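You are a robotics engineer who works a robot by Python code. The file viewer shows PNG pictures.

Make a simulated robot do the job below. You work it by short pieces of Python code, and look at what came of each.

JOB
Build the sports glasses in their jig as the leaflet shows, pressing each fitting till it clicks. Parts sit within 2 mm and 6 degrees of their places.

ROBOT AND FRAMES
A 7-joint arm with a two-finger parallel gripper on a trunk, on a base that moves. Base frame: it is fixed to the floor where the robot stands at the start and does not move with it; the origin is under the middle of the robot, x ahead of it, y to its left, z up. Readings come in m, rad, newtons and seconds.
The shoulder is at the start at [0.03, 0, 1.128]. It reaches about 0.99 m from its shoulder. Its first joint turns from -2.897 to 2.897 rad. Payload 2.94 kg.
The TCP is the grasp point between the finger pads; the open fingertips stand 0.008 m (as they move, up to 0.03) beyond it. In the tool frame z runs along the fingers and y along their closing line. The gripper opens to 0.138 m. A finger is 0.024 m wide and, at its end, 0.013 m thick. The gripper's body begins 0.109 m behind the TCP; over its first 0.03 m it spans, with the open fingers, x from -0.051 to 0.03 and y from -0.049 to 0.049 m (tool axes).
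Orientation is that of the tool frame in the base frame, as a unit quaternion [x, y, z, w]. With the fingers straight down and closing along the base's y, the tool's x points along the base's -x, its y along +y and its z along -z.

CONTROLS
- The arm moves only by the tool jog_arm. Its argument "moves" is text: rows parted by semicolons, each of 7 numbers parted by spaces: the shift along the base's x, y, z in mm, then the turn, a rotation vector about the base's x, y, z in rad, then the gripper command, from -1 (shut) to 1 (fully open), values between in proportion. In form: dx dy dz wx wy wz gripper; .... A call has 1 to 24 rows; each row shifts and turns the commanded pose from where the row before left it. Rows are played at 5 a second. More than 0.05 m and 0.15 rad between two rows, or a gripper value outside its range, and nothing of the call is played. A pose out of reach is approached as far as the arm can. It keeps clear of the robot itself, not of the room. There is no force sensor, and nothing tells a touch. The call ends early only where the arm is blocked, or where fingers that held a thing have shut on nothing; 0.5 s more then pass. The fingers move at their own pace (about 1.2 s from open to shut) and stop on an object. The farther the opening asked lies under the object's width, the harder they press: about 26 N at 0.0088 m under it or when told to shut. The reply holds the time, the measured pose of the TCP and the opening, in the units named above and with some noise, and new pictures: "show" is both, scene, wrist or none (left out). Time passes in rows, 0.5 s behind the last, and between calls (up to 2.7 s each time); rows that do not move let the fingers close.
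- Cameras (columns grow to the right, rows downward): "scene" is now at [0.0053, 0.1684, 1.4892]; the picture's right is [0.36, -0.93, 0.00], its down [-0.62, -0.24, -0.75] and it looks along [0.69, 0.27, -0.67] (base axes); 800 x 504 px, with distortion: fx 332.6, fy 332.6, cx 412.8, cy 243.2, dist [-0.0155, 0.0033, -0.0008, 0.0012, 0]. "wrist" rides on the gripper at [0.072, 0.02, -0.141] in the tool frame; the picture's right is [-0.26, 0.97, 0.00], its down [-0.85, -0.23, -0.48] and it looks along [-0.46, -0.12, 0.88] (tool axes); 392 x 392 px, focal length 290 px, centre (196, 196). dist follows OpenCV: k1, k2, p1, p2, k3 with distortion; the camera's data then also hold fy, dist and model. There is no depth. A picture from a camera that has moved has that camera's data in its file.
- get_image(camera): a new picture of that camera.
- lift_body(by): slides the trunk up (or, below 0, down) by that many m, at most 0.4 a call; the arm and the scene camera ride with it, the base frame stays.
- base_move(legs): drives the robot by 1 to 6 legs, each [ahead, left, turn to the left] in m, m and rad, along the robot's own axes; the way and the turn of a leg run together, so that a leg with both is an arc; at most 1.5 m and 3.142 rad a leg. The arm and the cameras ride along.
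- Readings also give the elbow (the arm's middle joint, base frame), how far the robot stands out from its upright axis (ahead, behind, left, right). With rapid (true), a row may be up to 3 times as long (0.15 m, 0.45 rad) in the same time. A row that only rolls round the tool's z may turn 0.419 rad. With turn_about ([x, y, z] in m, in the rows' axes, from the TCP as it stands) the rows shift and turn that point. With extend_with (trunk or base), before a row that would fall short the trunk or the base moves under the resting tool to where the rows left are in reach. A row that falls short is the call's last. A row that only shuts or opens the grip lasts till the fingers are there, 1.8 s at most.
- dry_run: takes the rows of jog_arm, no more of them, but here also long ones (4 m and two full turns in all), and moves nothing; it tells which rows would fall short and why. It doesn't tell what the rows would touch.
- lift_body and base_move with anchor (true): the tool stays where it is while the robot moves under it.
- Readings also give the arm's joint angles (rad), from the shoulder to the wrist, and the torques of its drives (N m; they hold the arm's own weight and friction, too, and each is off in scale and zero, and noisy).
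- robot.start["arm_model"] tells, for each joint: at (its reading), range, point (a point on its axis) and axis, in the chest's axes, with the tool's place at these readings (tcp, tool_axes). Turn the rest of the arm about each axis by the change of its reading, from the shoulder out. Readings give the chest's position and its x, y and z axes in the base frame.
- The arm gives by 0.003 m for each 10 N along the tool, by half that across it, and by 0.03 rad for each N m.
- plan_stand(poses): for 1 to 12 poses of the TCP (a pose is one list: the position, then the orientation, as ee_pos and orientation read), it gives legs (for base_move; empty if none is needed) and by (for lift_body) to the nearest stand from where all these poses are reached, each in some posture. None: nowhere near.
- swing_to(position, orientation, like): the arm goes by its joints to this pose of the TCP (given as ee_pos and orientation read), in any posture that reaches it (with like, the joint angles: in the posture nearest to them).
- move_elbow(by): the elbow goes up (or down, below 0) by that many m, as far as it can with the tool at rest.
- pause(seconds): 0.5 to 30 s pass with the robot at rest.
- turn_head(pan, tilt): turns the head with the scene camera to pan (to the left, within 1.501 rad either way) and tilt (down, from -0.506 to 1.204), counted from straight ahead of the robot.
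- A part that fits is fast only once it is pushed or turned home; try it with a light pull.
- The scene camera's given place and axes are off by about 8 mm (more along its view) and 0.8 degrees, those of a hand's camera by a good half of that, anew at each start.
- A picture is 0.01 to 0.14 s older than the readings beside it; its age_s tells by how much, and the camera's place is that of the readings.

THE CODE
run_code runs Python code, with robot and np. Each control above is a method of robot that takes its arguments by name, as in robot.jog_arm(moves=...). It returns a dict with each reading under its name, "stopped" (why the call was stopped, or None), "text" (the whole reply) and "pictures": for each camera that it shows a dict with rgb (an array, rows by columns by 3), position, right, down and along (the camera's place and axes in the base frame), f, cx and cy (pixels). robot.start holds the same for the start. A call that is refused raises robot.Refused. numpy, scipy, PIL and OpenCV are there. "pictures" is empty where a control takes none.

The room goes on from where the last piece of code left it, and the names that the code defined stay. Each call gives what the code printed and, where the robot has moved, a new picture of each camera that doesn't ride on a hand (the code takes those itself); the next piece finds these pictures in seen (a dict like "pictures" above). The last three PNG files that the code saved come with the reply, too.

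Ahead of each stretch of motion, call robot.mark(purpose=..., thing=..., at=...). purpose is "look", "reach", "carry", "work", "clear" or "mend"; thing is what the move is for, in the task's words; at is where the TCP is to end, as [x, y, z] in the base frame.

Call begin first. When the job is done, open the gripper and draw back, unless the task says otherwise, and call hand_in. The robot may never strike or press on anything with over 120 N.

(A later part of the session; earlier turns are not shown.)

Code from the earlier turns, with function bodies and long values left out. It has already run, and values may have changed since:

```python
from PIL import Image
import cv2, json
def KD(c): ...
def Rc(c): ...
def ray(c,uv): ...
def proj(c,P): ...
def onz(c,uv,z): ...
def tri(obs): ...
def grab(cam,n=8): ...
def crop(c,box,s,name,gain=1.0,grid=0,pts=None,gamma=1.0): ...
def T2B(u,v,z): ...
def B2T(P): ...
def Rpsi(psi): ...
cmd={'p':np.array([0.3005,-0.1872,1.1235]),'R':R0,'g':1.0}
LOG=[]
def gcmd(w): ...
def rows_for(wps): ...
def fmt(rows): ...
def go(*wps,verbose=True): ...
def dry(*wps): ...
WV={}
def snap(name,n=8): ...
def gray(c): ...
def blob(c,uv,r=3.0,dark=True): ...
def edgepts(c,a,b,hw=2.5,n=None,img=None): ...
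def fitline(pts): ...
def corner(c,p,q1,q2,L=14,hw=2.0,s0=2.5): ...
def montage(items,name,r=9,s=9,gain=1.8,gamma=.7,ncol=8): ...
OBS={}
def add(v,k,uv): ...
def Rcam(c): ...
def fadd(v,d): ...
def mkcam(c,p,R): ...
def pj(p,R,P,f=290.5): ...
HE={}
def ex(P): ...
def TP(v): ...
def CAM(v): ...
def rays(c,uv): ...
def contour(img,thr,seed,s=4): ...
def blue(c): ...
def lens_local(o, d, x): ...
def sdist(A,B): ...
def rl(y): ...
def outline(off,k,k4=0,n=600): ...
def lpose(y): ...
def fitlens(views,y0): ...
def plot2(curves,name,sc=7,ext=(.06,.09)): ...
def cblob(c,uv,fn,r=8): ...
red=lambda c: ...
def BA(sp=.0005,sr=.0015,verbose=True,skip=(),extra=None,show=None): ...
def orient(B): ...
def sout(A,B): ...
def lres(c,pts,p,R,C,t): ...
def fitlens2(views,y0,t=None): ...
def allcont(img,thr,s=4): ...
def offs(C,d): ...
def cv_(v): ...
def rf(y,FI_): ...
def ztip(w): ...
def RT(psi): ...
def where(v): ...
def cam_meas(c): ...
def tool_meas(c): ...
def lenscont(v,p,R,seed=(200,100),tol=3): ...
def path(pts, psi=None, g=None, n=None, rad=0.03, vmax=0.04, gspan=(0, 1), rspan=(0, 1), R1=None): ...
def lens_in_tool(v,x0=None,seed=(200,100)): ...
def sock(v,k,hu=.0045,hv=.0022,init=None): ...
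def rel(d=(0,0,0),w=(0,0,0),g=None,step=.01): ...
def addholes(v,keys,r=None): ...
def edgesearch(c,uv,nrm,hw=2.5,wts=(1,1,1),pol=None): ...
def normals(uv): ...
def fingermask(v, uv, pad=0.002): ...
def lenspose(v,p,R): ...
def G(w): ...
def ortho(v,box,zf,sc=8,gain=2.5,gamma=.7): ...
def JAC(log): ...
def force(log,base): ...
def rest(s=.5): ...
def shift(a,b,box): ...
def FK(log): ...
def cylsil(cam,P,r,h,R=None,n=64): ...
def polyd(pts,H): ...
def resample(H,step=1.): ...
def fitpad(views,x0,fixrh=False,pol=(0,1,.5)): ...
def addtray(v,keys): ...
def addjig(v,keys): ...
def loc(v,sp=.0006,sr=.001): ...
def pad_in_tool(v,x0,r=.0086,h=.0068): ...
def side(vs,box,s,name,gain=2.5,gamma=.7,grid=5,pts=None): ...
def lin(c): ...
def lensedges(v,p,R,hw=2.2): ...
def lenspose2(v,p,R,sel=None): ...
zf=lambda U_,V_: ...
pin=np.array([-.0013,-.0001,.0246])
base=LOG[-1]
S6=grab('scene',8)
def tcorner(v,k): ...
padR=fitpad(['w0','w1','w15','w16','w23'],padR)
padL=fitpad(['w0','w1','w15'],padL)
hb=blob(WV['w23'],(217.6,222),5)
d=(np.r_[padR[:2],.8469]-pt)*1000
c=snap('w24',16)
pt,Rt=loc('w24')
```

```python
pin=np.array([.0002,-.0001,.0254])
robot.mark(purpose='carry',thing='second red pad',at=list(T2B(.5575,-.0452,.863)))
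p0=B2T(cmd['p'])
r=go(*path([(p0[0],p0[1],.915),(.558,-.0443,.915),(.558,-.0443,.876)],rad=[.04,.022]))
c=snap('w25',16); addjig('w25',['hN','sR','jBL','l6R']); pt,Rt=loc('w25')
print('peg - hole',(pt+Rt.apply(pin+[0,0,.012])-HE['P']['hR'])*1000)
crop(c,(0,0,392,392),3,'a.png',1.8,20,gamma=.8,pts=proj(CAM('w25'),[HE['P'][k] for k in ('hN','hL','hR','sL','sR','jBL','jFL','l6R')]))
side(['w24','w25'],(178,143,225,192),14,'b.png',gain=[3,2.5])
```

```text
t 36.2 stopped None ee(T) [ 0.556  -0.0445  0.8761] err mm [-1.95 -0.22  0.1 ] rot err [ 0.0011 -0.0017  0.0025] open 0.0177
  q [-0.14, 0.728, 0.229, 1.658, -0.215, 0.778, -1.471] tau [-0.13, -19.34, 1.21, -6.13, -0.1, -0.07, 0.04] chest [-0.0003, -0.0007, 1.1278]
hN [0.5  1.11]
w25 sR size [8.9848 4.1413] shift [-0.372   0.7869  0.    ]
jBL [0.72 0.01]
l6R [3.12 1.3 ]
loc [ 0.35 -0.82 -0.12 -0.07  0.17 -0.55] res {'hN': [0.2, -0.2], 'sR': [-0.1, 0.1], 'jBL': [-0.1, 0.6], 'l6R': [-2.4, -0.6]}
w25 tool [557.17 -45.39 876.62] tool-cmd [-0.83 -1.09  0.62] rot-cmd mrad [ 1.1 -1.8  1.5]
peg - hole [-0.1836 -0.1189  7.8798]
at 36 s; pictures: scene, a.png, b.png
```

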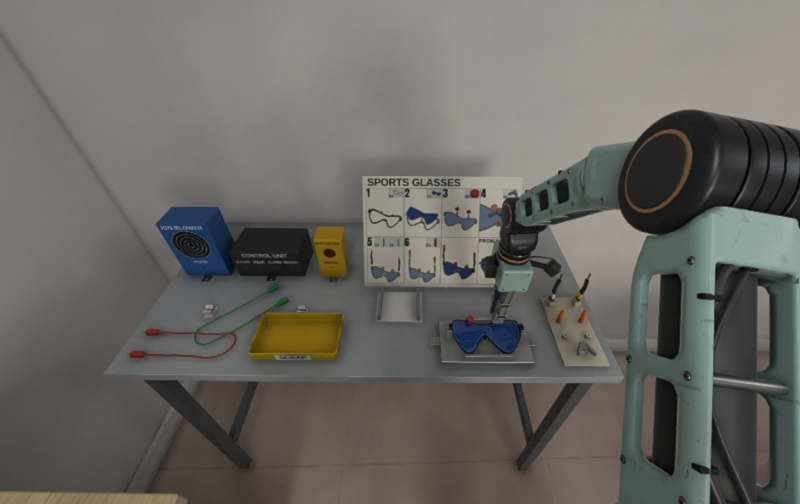

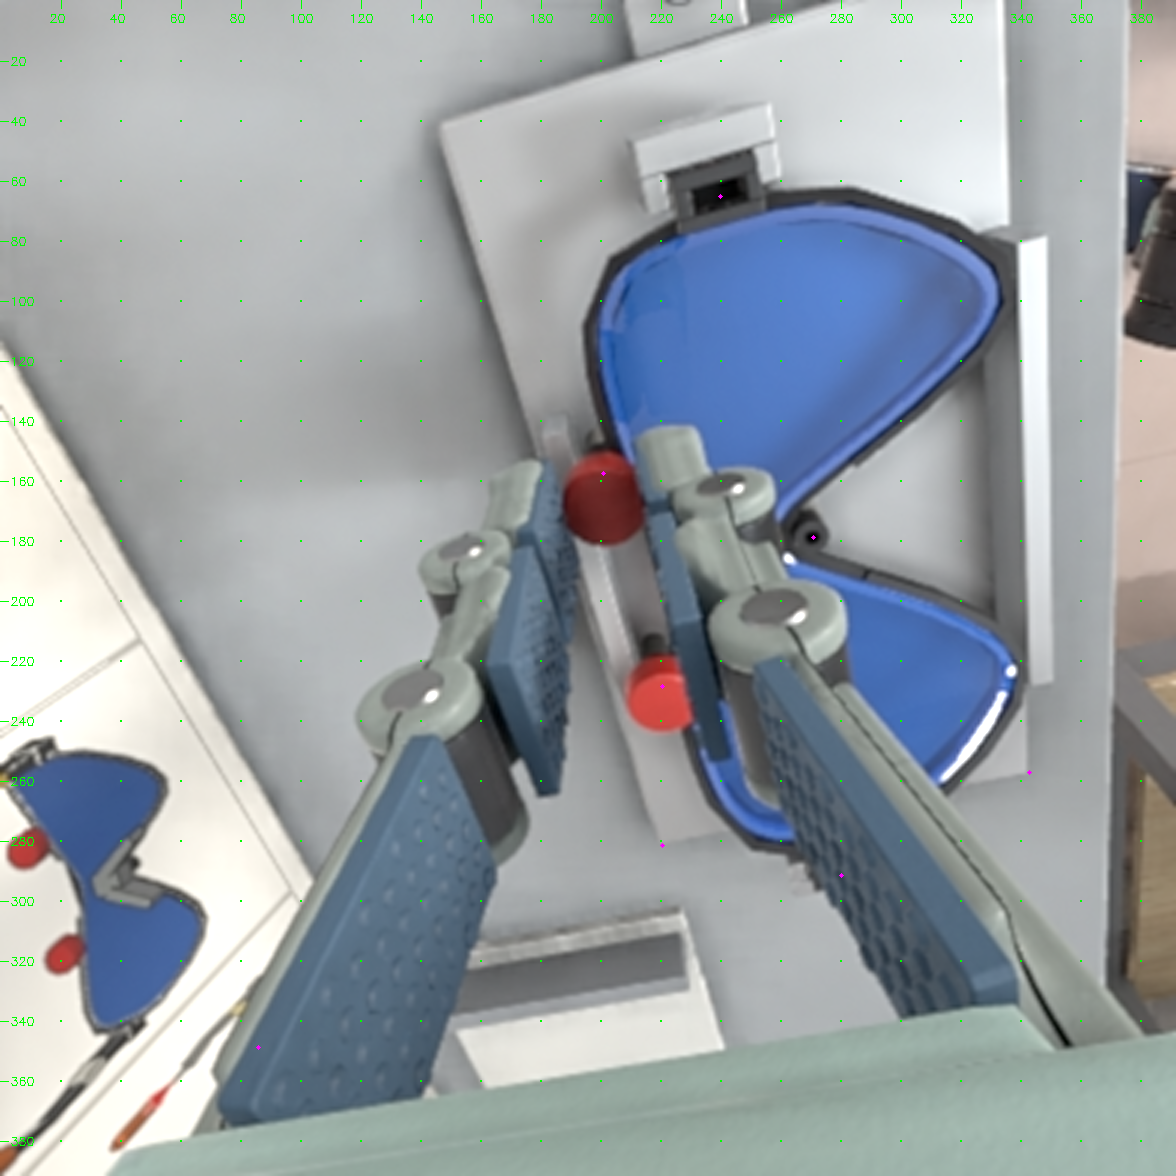

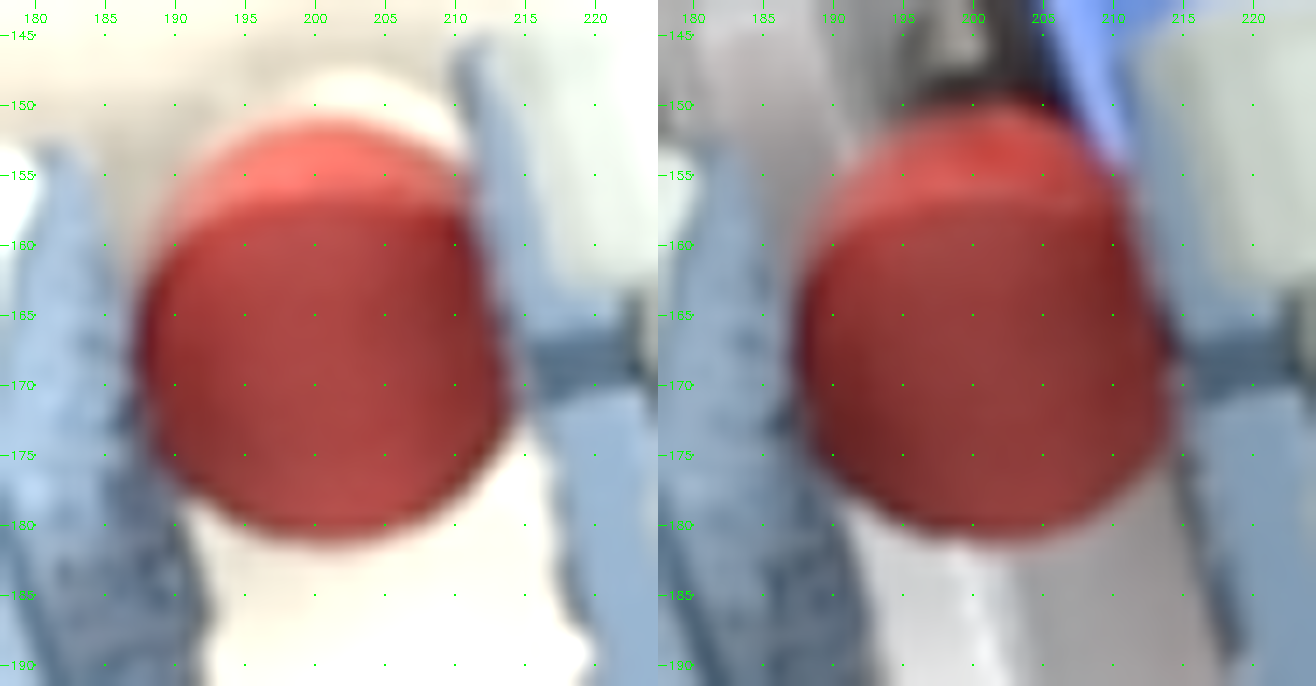

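```python
del OBS[('w25','l6R')]; del OBS[('w25','jBL')]; pt,Rt=loc('w25')
e=(pt+Rt.apply(pin+[0,0,.0068])-HE['P']['hR'])*1000; print(e); assert np.abs(e[:2]).max()<1
base=LOG[-1]
r=go(rel((-e[0]-.1,-e[1]-.1,-5),step=.005),rel((-e[0]-.1,-e[1]-.1,-e[2]-.8),step=.003))
force(LOG[-1],base)
c=snap('w26',8); addjig('w26',['hN','sR']); pt,Rt=loc('w26')
e=(pt+Rt.apply(pin+[0,0,.0068])-HE['P']['hR'])*1000; print('pad bottom - hole',e)
if e[2]<1.8:
    robot.mark(purpose='work',thing='second red pad',at=list(T2B(.5575,-.0452,.863)))
    r=go(rel((0,0,-7.5),step=.004)); force(LOG[-1],base)
    c=snap('w27',8); addjig('w27',['hN','sR']); pt,Rt=loc('w27')
    print('pad bottom - hole',(pt+Rt.apply(pin+[0,0,.0068])-HE['P']['hR'])*1000)
    side(['w26','w27'],(168,133,235,200),10,'a.png',gain=[2.5,2.5])
```

```text
loc [ 0.27 -0.73 -0.32 -0.07  0.07  0.46] res {'hN': [0.1, -0.1], 'sR': [-0.1, 0.0]}
w25 tool [557.09 -45.3  876.42] tool-cmd [-0.91 -1.    0.42] rot-cmd mrad [ 1.1 -1.9  2.6]
[-0.2721 -0.0345 12.88  ]
t 37.6 stopped None ee(T) [ 0.5576 -0.0442  0.8632] err mm [-0.58  0.21  0.88] rot err [-0.0005 -0.0028  0.0025] open 0.0177
  q [-0.145, 0.752, 0.223, 1.658, -0.222, 0.754, -1.466] tau [0.17, -17.96, 1.68, -6.03, 0.1, 0.1, 0.0] chest [-0.0003, -0.0007, 1.1278]
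force on tool ~ [-0.6 -0.3  2.6]
hN [0.21 1.73]
w26 sR size [8.9897 3.985 ] shift [0.205  0.9139 0.    ]
loc [-0.24 -0.85 -0.71 -0.21 -0.18 -0.24] res {'hN': [-0.1, -0.1], 'sR': [0.1, 0.0]}
w26 tool [557.31 -45.23 863.15] tool-cmd [-0.86 -0.87  0.83] rot-cmd mrad [ 0.  -2.6  2.4]
pad bottom - hole [-0.0282  0.0005 -0.3845]
t 38.1 stopped None ee(T) [ 0.5577 -0.0442  0.8629] err mm [-0.49  0.18  8.08] rot err [ 0.0023 -0.0033  0.0025] open 0.0177
  q [-0.145, 0.757, 0.223, 1.655, -0.222, 0.754, -1.466] tau [-0.37, -11.1, 1.13, -3.46, -0.07, -0.66, 0.06] chest [-0.0005, 0.0006, 1.1267]
force on tool ~ [-2.9 -0.7 17. ]
hN [0.22 1.35]
w27 sR size [8.8574 4.0689] shift [0.3136 0.7485 0.    ]
loc [-0.27 -0.72 -0.49 -0.19 -0.28 -0.63] res {'hN': [-0.3, -0.0], 'sR': [0.2, -0.0]}
w27 tool [557.19 -45.15 862.51] tool-cmd [-0.98 -0.79  7.69] rot-cmd mrad [ 1.3 -3.1  1.4]
pad bottom - hole [-0.1324  0.126  -1.0214]
at 38 s; pictures: scene, a.png
```

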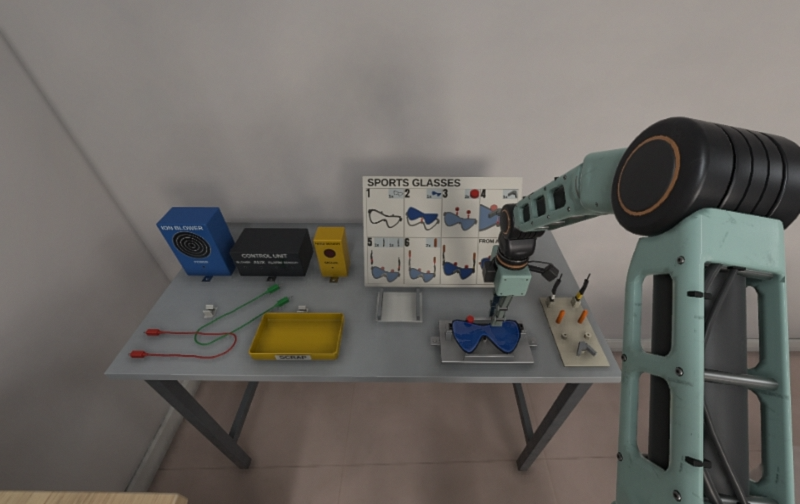

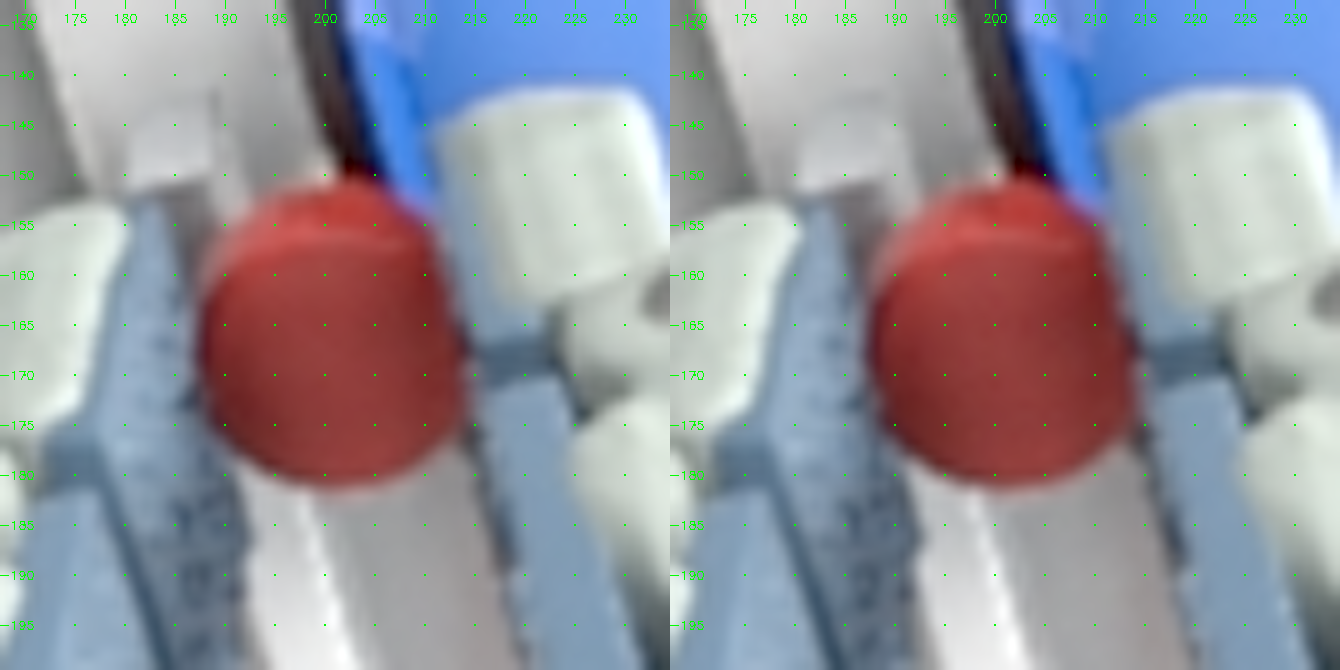

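```python
r=go(rel((0,0,11),step=.005))
force(LOG[-1],base)
c=snap('w28',8); where('w28')
def fbox(v,P,r=10):
    u=proj(CAM(v),P)[0].round().astype(int); return (max(0,u[0]-r),max(0,u[1]-r),u[0]+r,u[1]+r)
P=HE['P']
for k,bx in dict(hN=fbox('w27',P['hN'],6),sR=fbox('w27',P['sR'],11),padL=fbox('w27',P['hL']+[.005,.005,.007],7),jBR=fbox('w27',[.572,-.12,.8095]),jFL=fbox('w27',P['jFL'])).items(): print(k,shift(WV['w27'],WV['w28'],bx))
side(['w27','w28'],(130,20,360,300),3,'a.png',gain=[2,2],grid=20)
```

```text
t 39.1 stopped None ee(T) [ 0.5573 -0.0445  0.8665] err mm [-0.82 -0.12  0.68] rot err [-0.0005 -0.0028  0.0025] open 0.0177
  q [-0.143, 0.747, 0.225, 1.658, -0.222, 0.761, -1.466] tau [-0.02, -18.47, 1.69, -6.01, 0.05, 0.0, 0.02] chest [0.0005, -0.0004, 1.1266]
force on tool ~ [-0.3 -0.4  1.6]
w28 tool [557.09 -44.87 866.75] tool-cmd [-1.08 -0.5   0.93] rot-cmd mrad [-0.2 -1.3  2.2]
hN [-0.2348 -0.2992]
sR [0.5191 0.2007]
padL [-0.0292 -0.4322]
jBR [0.3397 0.1574]
jFL [-1.2536 -2.4284]
at 39 s; pictures: scene, a.png
```

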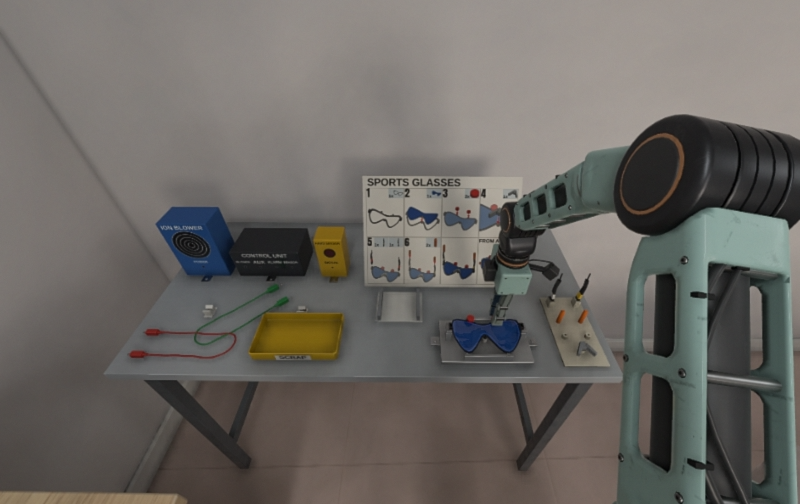

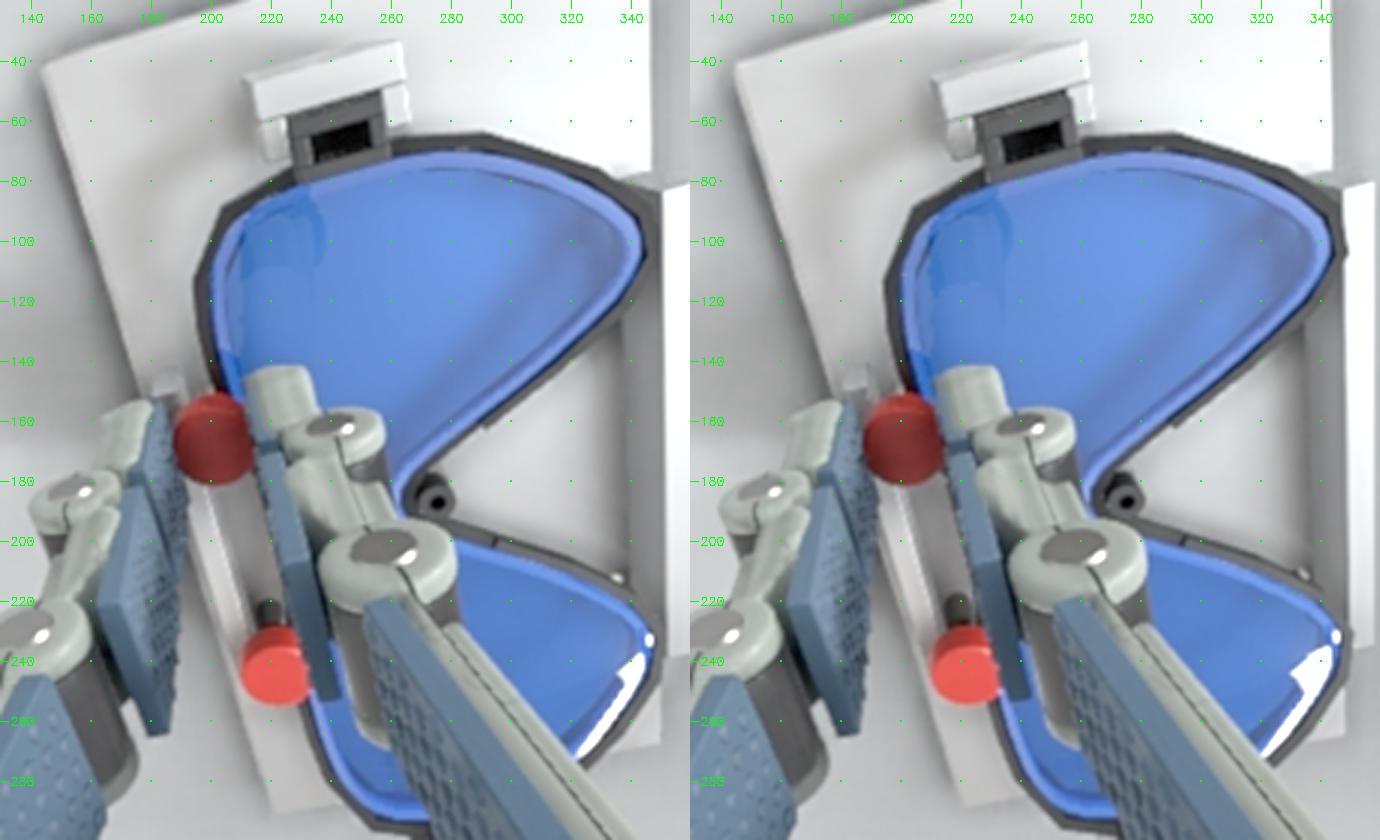

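```python
crop(WV['w16'],(220,50,305,150),12,'a.png',2,5)
crop(WV['w1'],(82,170,132,215),22,'b.png',1.8,5)
crop(WV['w23'],(260,138,300,180),22,'c.png',1.8,5)
```

```text
at 39 s; pictures: a.png, b.png, c.png
```

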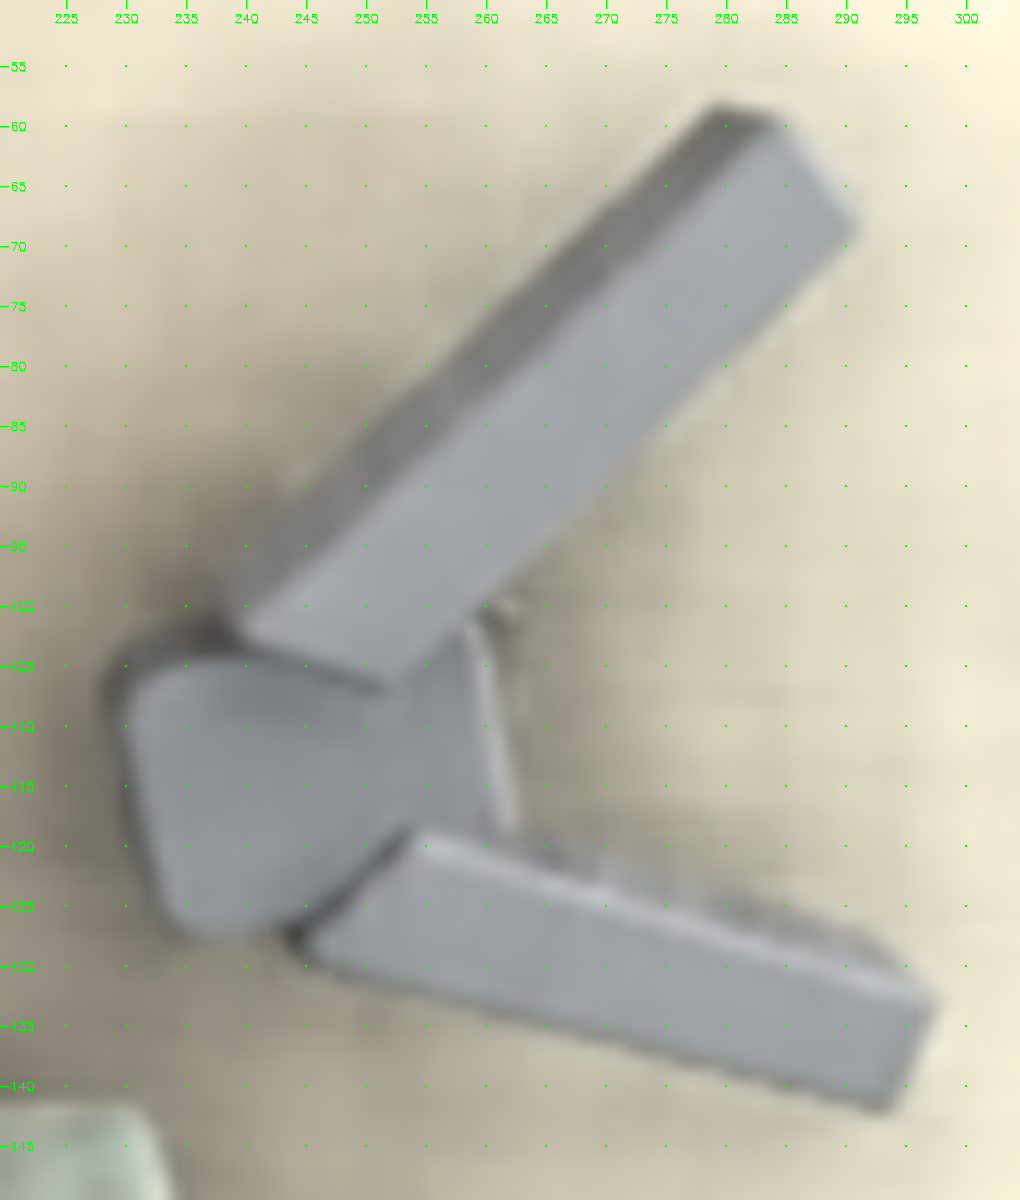

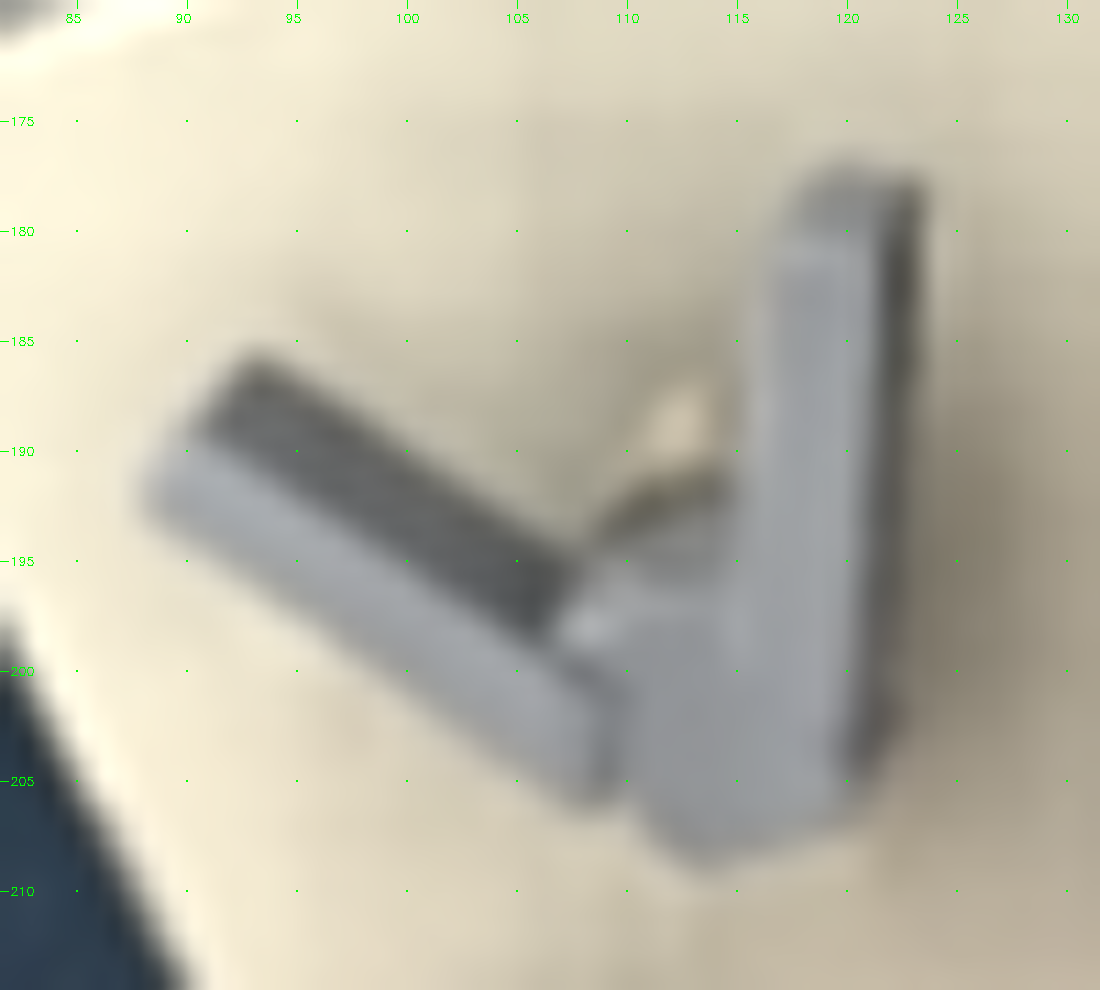

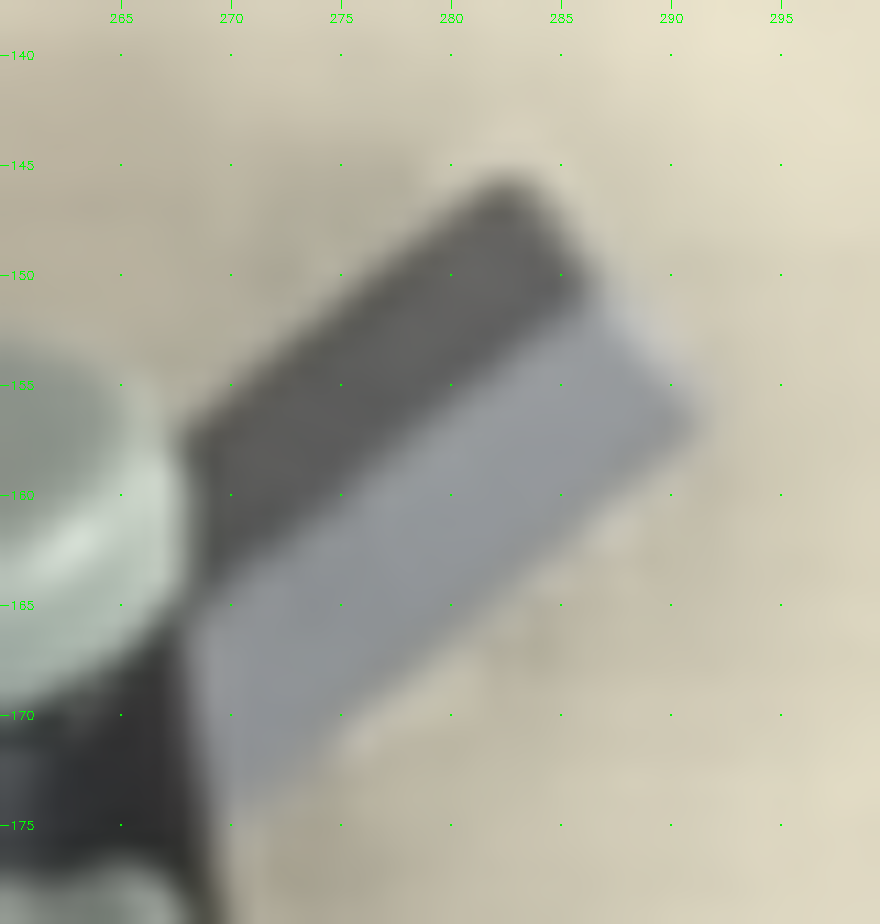

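```python
NP={'RTO':dict(w16=(284.3,59.7),w15=(270,50.8),w23=(286.5,150.8),w1=(87.8,192.6)),'RTI':dict(w16=(291.3,68.7),w15=(275.3,58.8),w23=(291.8,156.8),w1=(90.2,189.2)),
'RBO':dict(w16=(278.8,57.8),w15=(266,50),w23=(282.8,144.8)),'LTI':dict(w16=(297.8,132.3),w15=(283,116.8),w1=(116.2,180.3)),'LTO':dict(w16=(293.5,142.7),w15=(279.5,125.4),w1=(121.2,180.5)),
'LBI':dict(w16=(292,127.3),w1=(119,176.5)),
'HBR':dict(w16=(230,106),w1=(113.3,209.8)),'HBL':dict(w16=(233.7,128.2),w1=(120.3,207.3)),'Rroot':dict(w16=(239,102.3),w1=(108,206.8)),'RrootI':dict(w16=(252,106.8),w1=(109.7,201.7))}
NP3={}
for k,o in NP.items():
    NP3[k],res=tri([(CAM(v),uv) for v,uv in o.items()]); print(k,(NP3[k]*1000).round(1),res)
def ogrid(a,box,sc):
    for u in np.arange(np.ceil(box[0]*200)/200,box[1],.005):
        Y=int((box[1]-u)*1000*sc); cv2.putText(a,'%d'%round(u*1000),(0,Y),0,.4,(0,200,0))
        for v in np.arange(np.ceil(box[2]*200)/200,box[3],.005):
            X=int((box[3]-v)*1000*sc); a[Y-1:Y+1,X-1:X+1]=(0,255,0)
    for v in np.arange(np.ceil(box[2]*200)/200,box[3],.005): cv2.putText(a,'%d'%round(v*1000),(int((box[3]-v)*1000*sc)-15,12),0,.4,(0,200,0))
    return a
bx=(.46,.51,-.27,-.215)
Image.fromarray(np.hstack([ogrid(ortho(v,bx,.8195,sc=13,gain=1.9,gamma=1),bx,13) for v in ('w16','w1')])).save('a.png')
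Image.fromarray(np.hstack([ogrid(ortho(v,bx,.8035,sc=9,gain=1.6,gamma=1.3),bx,9) for v in ('w0','w1','S')])).save('b.png')
crop(WV['w15'],(0,315,85,392),12,'c.png',1.5,5)
```

```text
RTO [ 471.3 -262.   826.7] [array([0.2, 0.3]), array([-0.6,  0.3]), array([-0.2,  0.2]), array([-0.4, -0.2])]
RTI [ 468.5 -257.   826.6] [array([-0.1,  0.1]), array([0.2, 0.1]), array([-0.3,  0.1]), array([-0.2, -0.1])]
RBO [ 470.9 -262.1  815.4] [array([0.7, 0.1]), array([-0.1, -0.2]), array([-0.5,  0. ])]
LTI [ 468.3 -223.   826.2] [array([0.3, 0.2]), array([-0. , -0.5]), array([0.2, 0.1])]
LTO [ 471.  -217.8  825.6] [array([ 0.6, -0.5]), array([ 0.2, -0.2]), array([0.4, 0.3])]
LBI [ 468.6 -222.9  815. ] [array([-0.2,  0.2]), array([-0.1, -0.1])]
HBR [ 502.9 -246.   824.1] [array([-1.4,  1.8]), array([-0.8, -0.5])]
HBL [ 502.5 -234.8  825.9] [array([-0.,  0.]), array([-0., -0.])]
Rroot [ 496.9 -248.   826.7] [array([ 0.2, -0.3]), array([0.1, 0.1])]
RrootI [ 491.  -243.4  826.2] [array([-0.4,  0.5]), array([-0.3, -0.1])]
at 39 s; pictures: a.png, b.png, c.png
```

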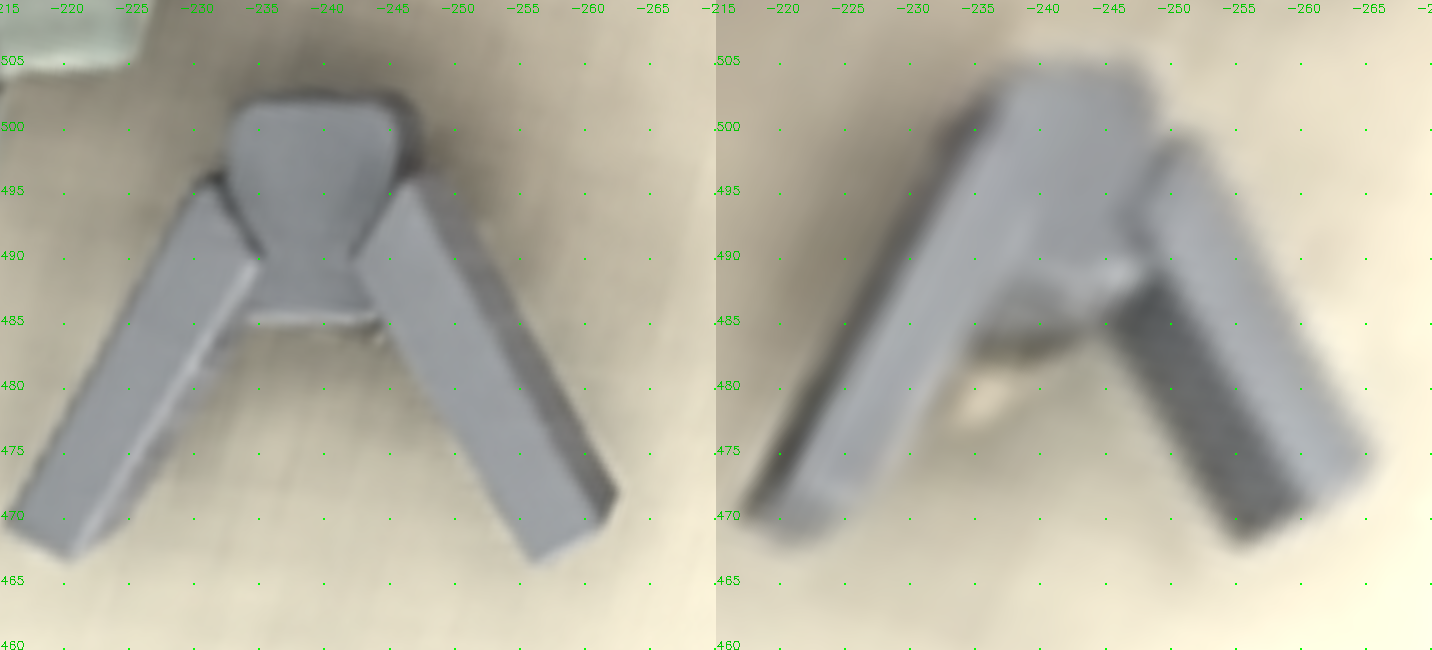

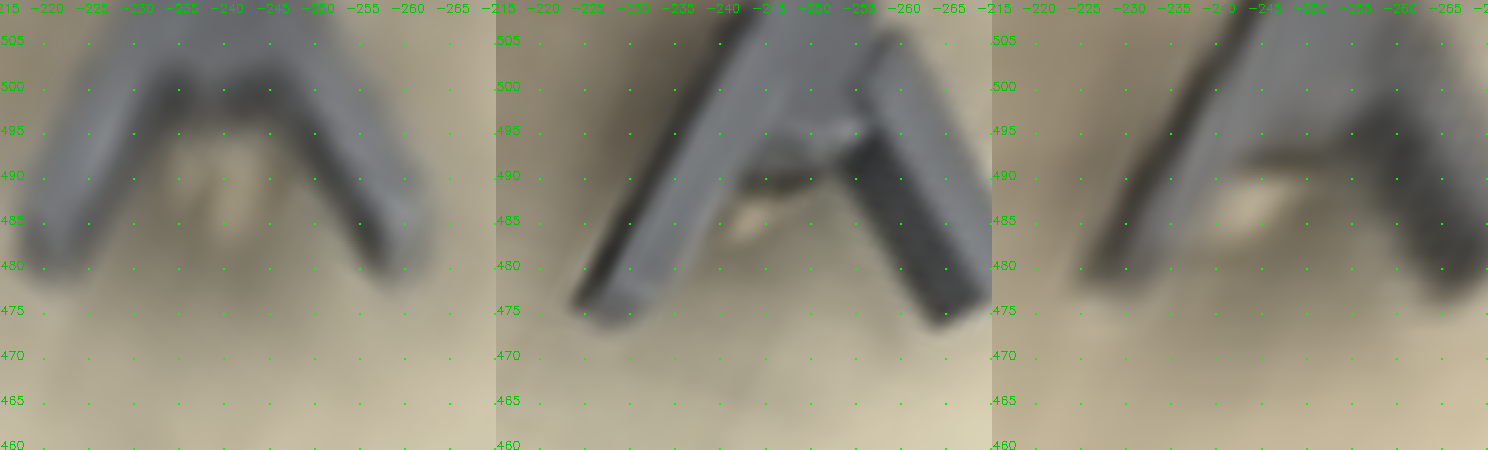

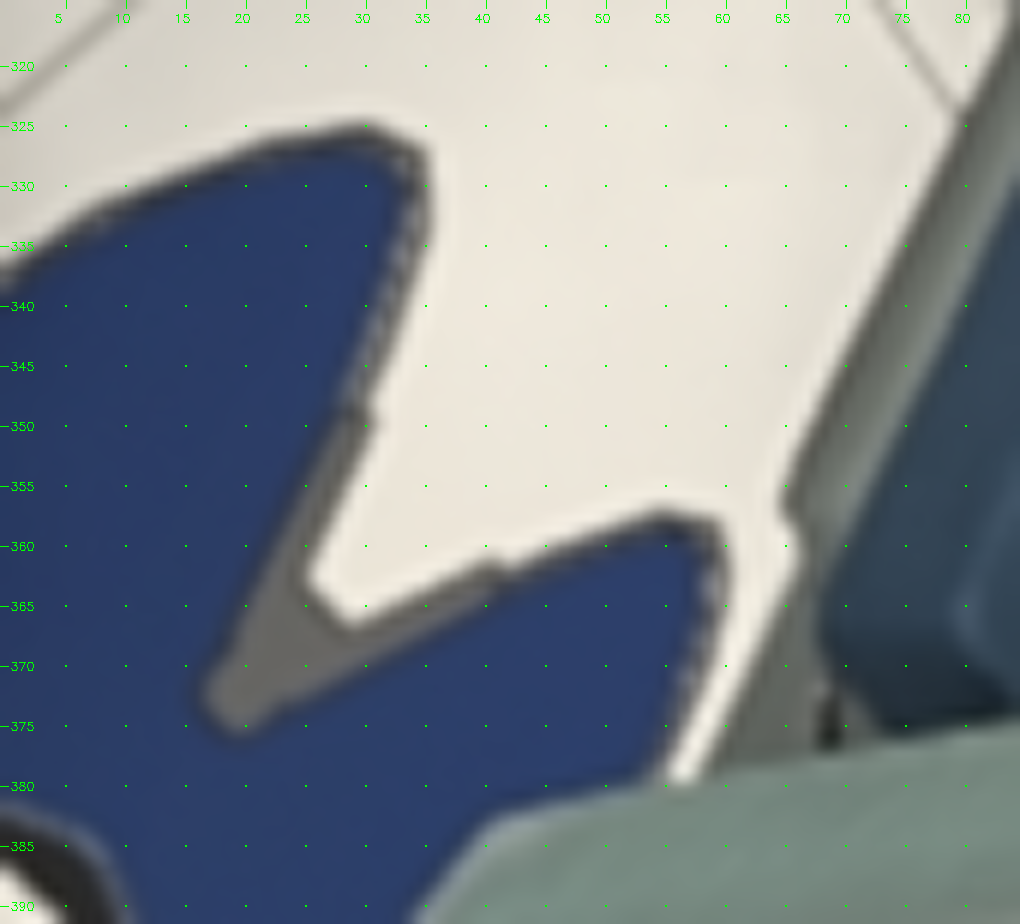

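```python
robot.mark(purpose='clear',thing='second red pad',at=list(T2B(.5575,-.0452,.8625)))
r=go(rel((0,0,-4),step=.004),G(.026))
robot.mark(purpose='reach',thing='nose piece',at=list(T2B(.4896,-.240,.848)))
p0=B2T(cmd['p'])
r=go(*path([(p0[0],p0[1],.905),(.491,-.240,.907),(.491,-.240,.867)],g=.037,gspan=(.15,.7),rad=[.022,.03]))
c=snap('w29',16); tcorner('w29','tFL'); tcorner('w29','tFR'); pt,Rt=loc('w29')
crop(c,(0,0,392,392),3,'a.png',1.5,20,pts=proj(CAM('w29'),list(NP3.values())))
S7=grab('scene',8); crop(S7,(435,290,545,370),10,'b.png',1.6)
```

```text
t 39.7 stopped None ee(T) [ 0.5578 -0.044   0.8627] err mm [-0.33  0.33  0.88] rot err [ 0.0011 -0.0017  0.0025] open 0.0265
  q [-0.143, 0.754, 0.225, 1.658, -0.223, 0.754, -1.466] tau [0.26, -19.08, 1.3, -5.98, 0.03, -0.05, -0.01] chest [0.0006, -0.0004, 1.1267]
t 42.2 stopped None ee(T) [ 0.4916 -0.2381  0.8668] err mm [ 0.59  1.89 -0.2 ] rot err [0.0033 0.0023 0.0009] open 0.0352
  q [0.239, 0.719, 0.202, 1.712, -0.197, 0.735, -1.876] tau [-0.4, -18.65, 0.69, -5.91, -0.03, -0.08, 0.1] chest [-0.0015, 0.0005, 1.1279]
tFL [1.16 0.92]
tFR [-0.48  1.83]
loc [-0.07 -0.84 -0.1  -0.17  0.   -0.32] res {'tFL': [-1.0, 0.1], 'tFR': [0.6, -0.3]}
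w29 tool [ 490.58 -239.98  866.22] tool-cmd [-0.42  0.02 -0.78] rot-cmd mrad [2.1 3.3 1.4]
at 42 s; pictures: scene, a.png, b.png
```

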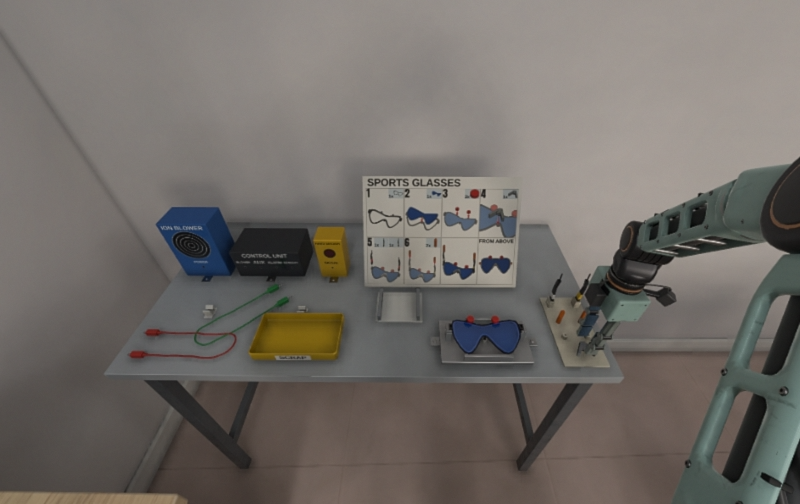

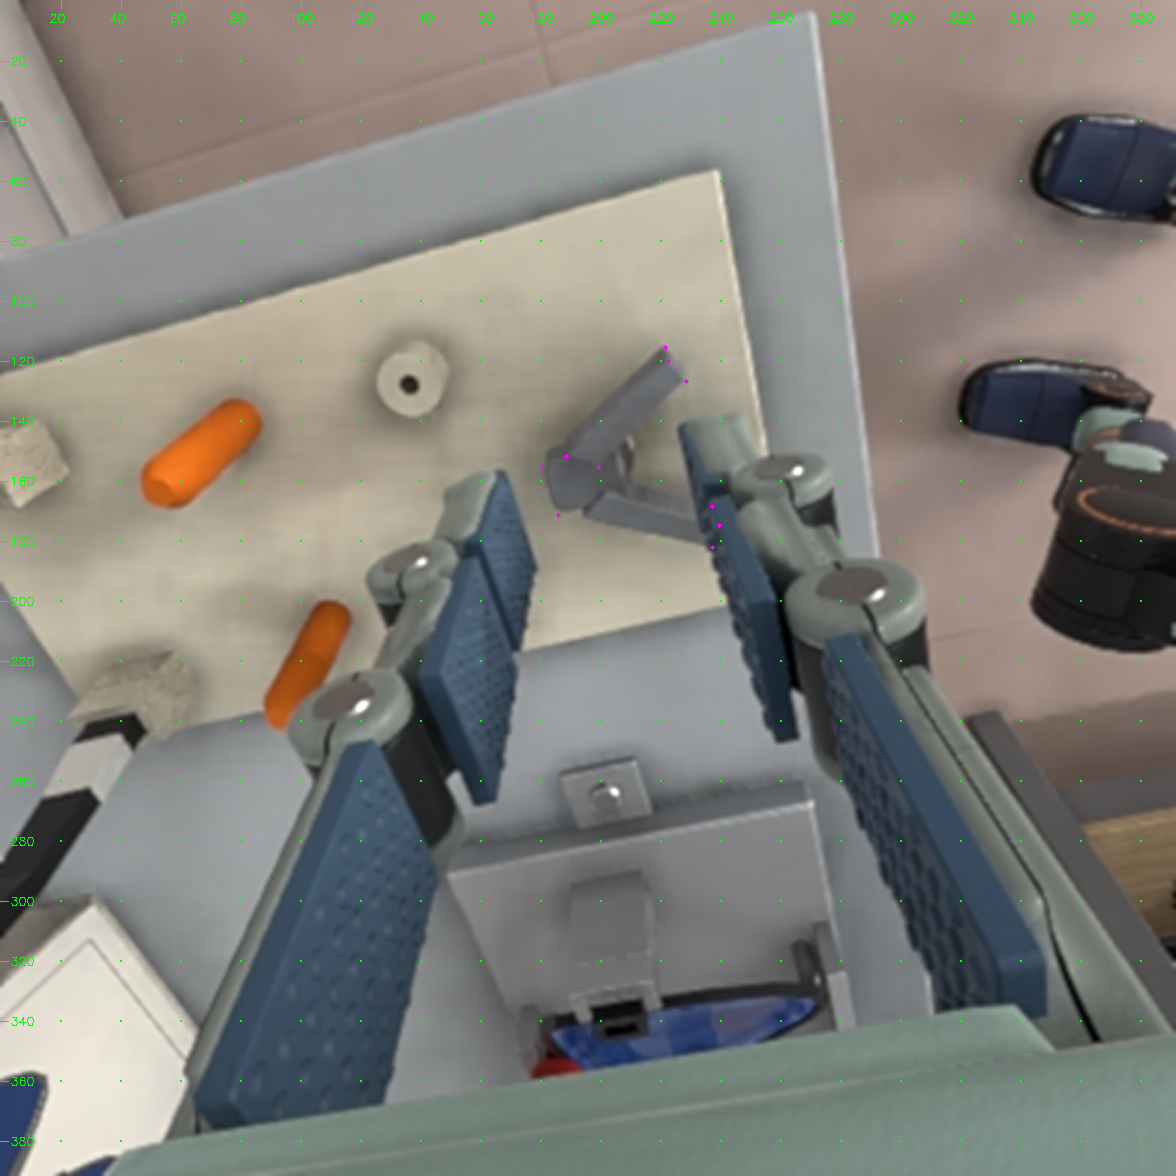

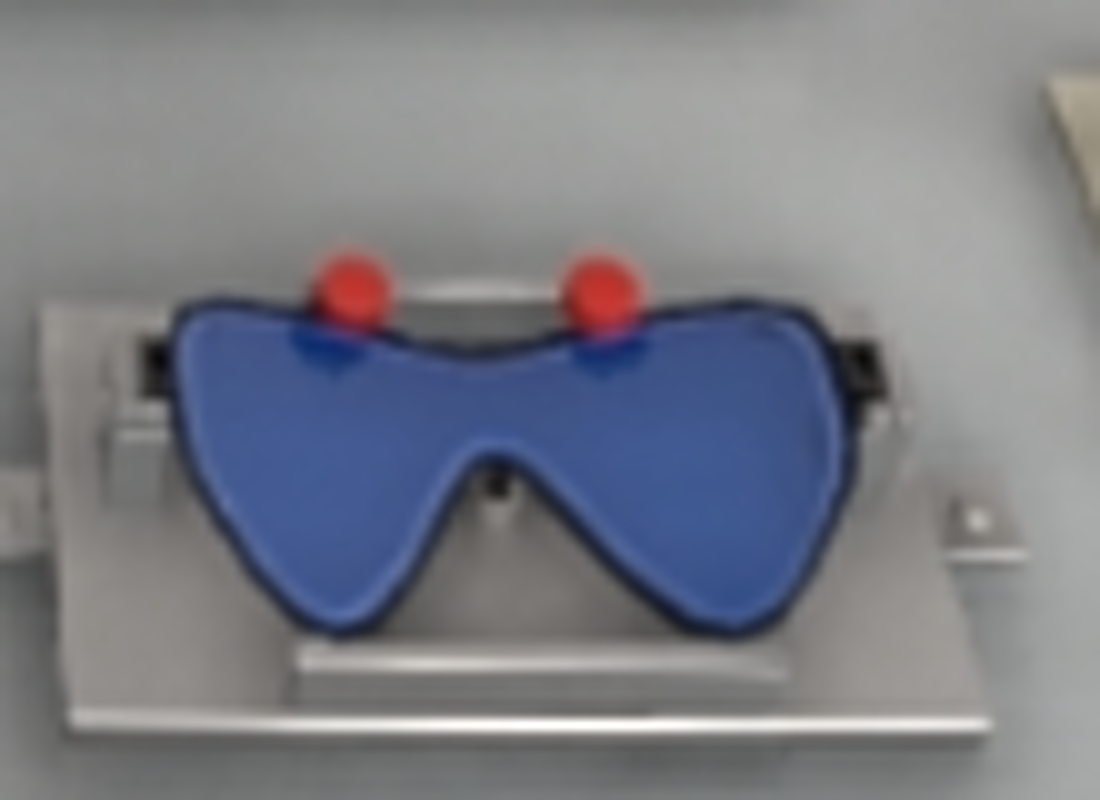

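```python
del OBS[('w29','tFL')]
HE['P']['hoR']=np.array([.5269,-.2683,.8153]);HE['P']['hoL']=np.array([.5271,-.2124,.8153])
add('w23','hoL',hb); addholes('w29',['hoR'],r=5.5); add('w29','l8',(29.5,312.3)); pt,Rt=loc('w29')
d=(np.array([.4897,-.2401,.848])-pt)*1000; print(d); assert np.abs(d[:2]).max()<3
r=go(rel((d[0],d[1],d[2]*.5),step=.005),rel((d[0],d[1],d[2]),step=.005),G(.016))
c=snap('w30',16); tcorner('w30','tFR'); addholes('w30',['hoR'],r=6); pt,Rt=loc('w30')
side(['w29','w30'],(170,110,250,200),9,'a.png',gain=[2.3,2.8],grid=10)
```

```text
hoR [-0.09 -0.79]
loc [-0.22 -0.54  0.63 -0.07 -0.09  0.53] res {'tFR': [0.2, -0.8], 'hoR': [-0.1, 0.1], 'l8': [0.3, 0.3]}
w29 tool [ 490.44 -239.68  866.95] tool-cmd [-0.56  0.32 -0.05] rot-cmd mrad [2.2 3.2 2.3]
[ -0.7357  -0.4178 -18.9521]
t 44.0 stopped None ee(T) [ 0.4898 -0.2387  0.8479] err mm [-0.42  1.7  -0.15] rot err [0.0033 0.0023 0.0009] open 0.0264
  q [0.236, 0.752, 0.195, 1.716, -0.208, 0.698, -1.869] tau [0.05, -18.52, 1.15, -5.73, 0.0, 0.09, 0.05] chest [-0.0014, 0.0005, 1.1279]
tFR [-0.26  0.73]
hoR [ 0.56 -0.44]
loc [ 0.1  -0.09  0.83 -0.11 -0.04  0.22] res {'tFR': [0.3, -0.7], 'hoR': [-0.1, 0.1]}
w30 tool [ 489.42 -239.7   848.84] tool-cmd [-0.85  0.72  0.8 ] rot-cmd mrad [2.2 3.  2.1]
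at 44 s; pictures: scene, a.png
```

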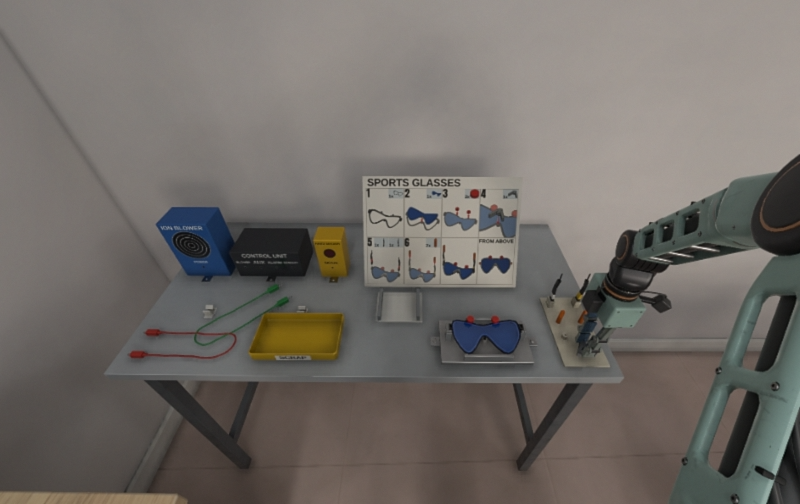

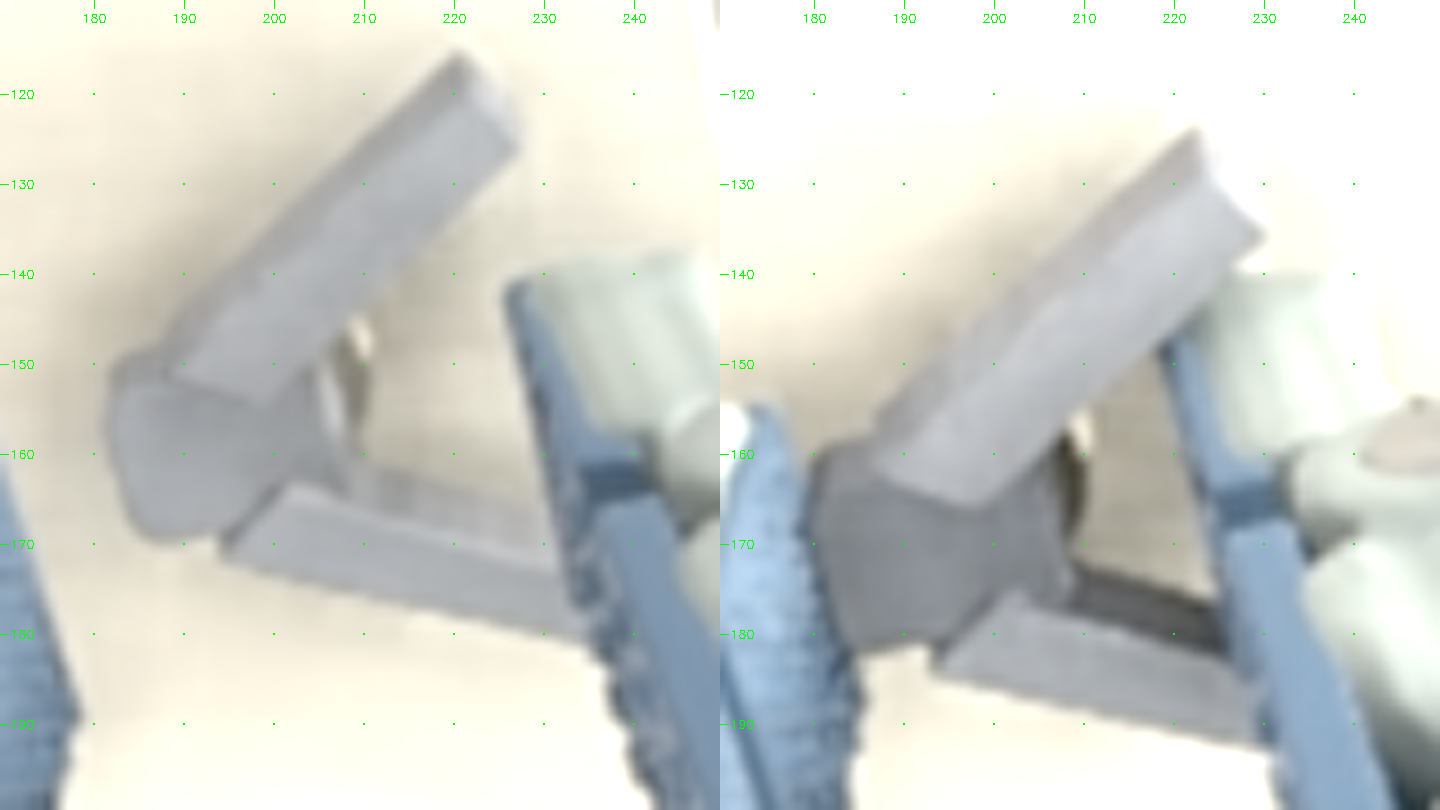

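```python
robot.mark(purpose='carry',thing='nose piece',at=list(T2B(.513,-.015,.860)))
p0=B2T(cmd['p'])
r=go(*path([(p0[0],p0[1],.915),(.494,-.205,.915)],rad=.035,n=4))
c=snap('w31',16); tcorner('w31','tFR'); addholes('w31',['hoR'],r=4.8); pt,Rt=loc('w31')
HE['P']['hoN']=np.array([.4905,-.2401,.8153])
crop(c,(0,0,392,392),3,'a.png',1.5,20,pts=proj(CAM('w31'),[HE['P'][k] for k in ('hoN','hoL','hoR','tFL','tFR','sR','hN','l8','tipW')]))
```

```text
t 45.2 stopped None ee(T) [ 0.4919 -0.2034  0.9153] err mm [-2.05  1.61  0.3 ] rot err [0.0017 0.0011 0.0009] open 0.026
  q [0.202, 0.604, 0.234, 1.752, -0.183, 0.81, -1.819] tau [0.35, -16.53, 1.29, -6.85, 0.07, 0.08, -0.02] chest [-0.0014, 0.0005, 1.1279]
tFR [-0.45  2.29]
hoR [0.15 0.64]
loc [-0.21 -0.5   0.46 -0.28  0.1   0.21] res {'tFR': [0.3, -1.2], 'hoR': [-0.0, 0.1]}
w31 tool [ 491.97 -204.36  915.55] tool-cmd [-2.03  0.64  0.55] rot-cmd mrad [0.6 2.9 2.2]
at 45 s; pictures: scene, a.png
```

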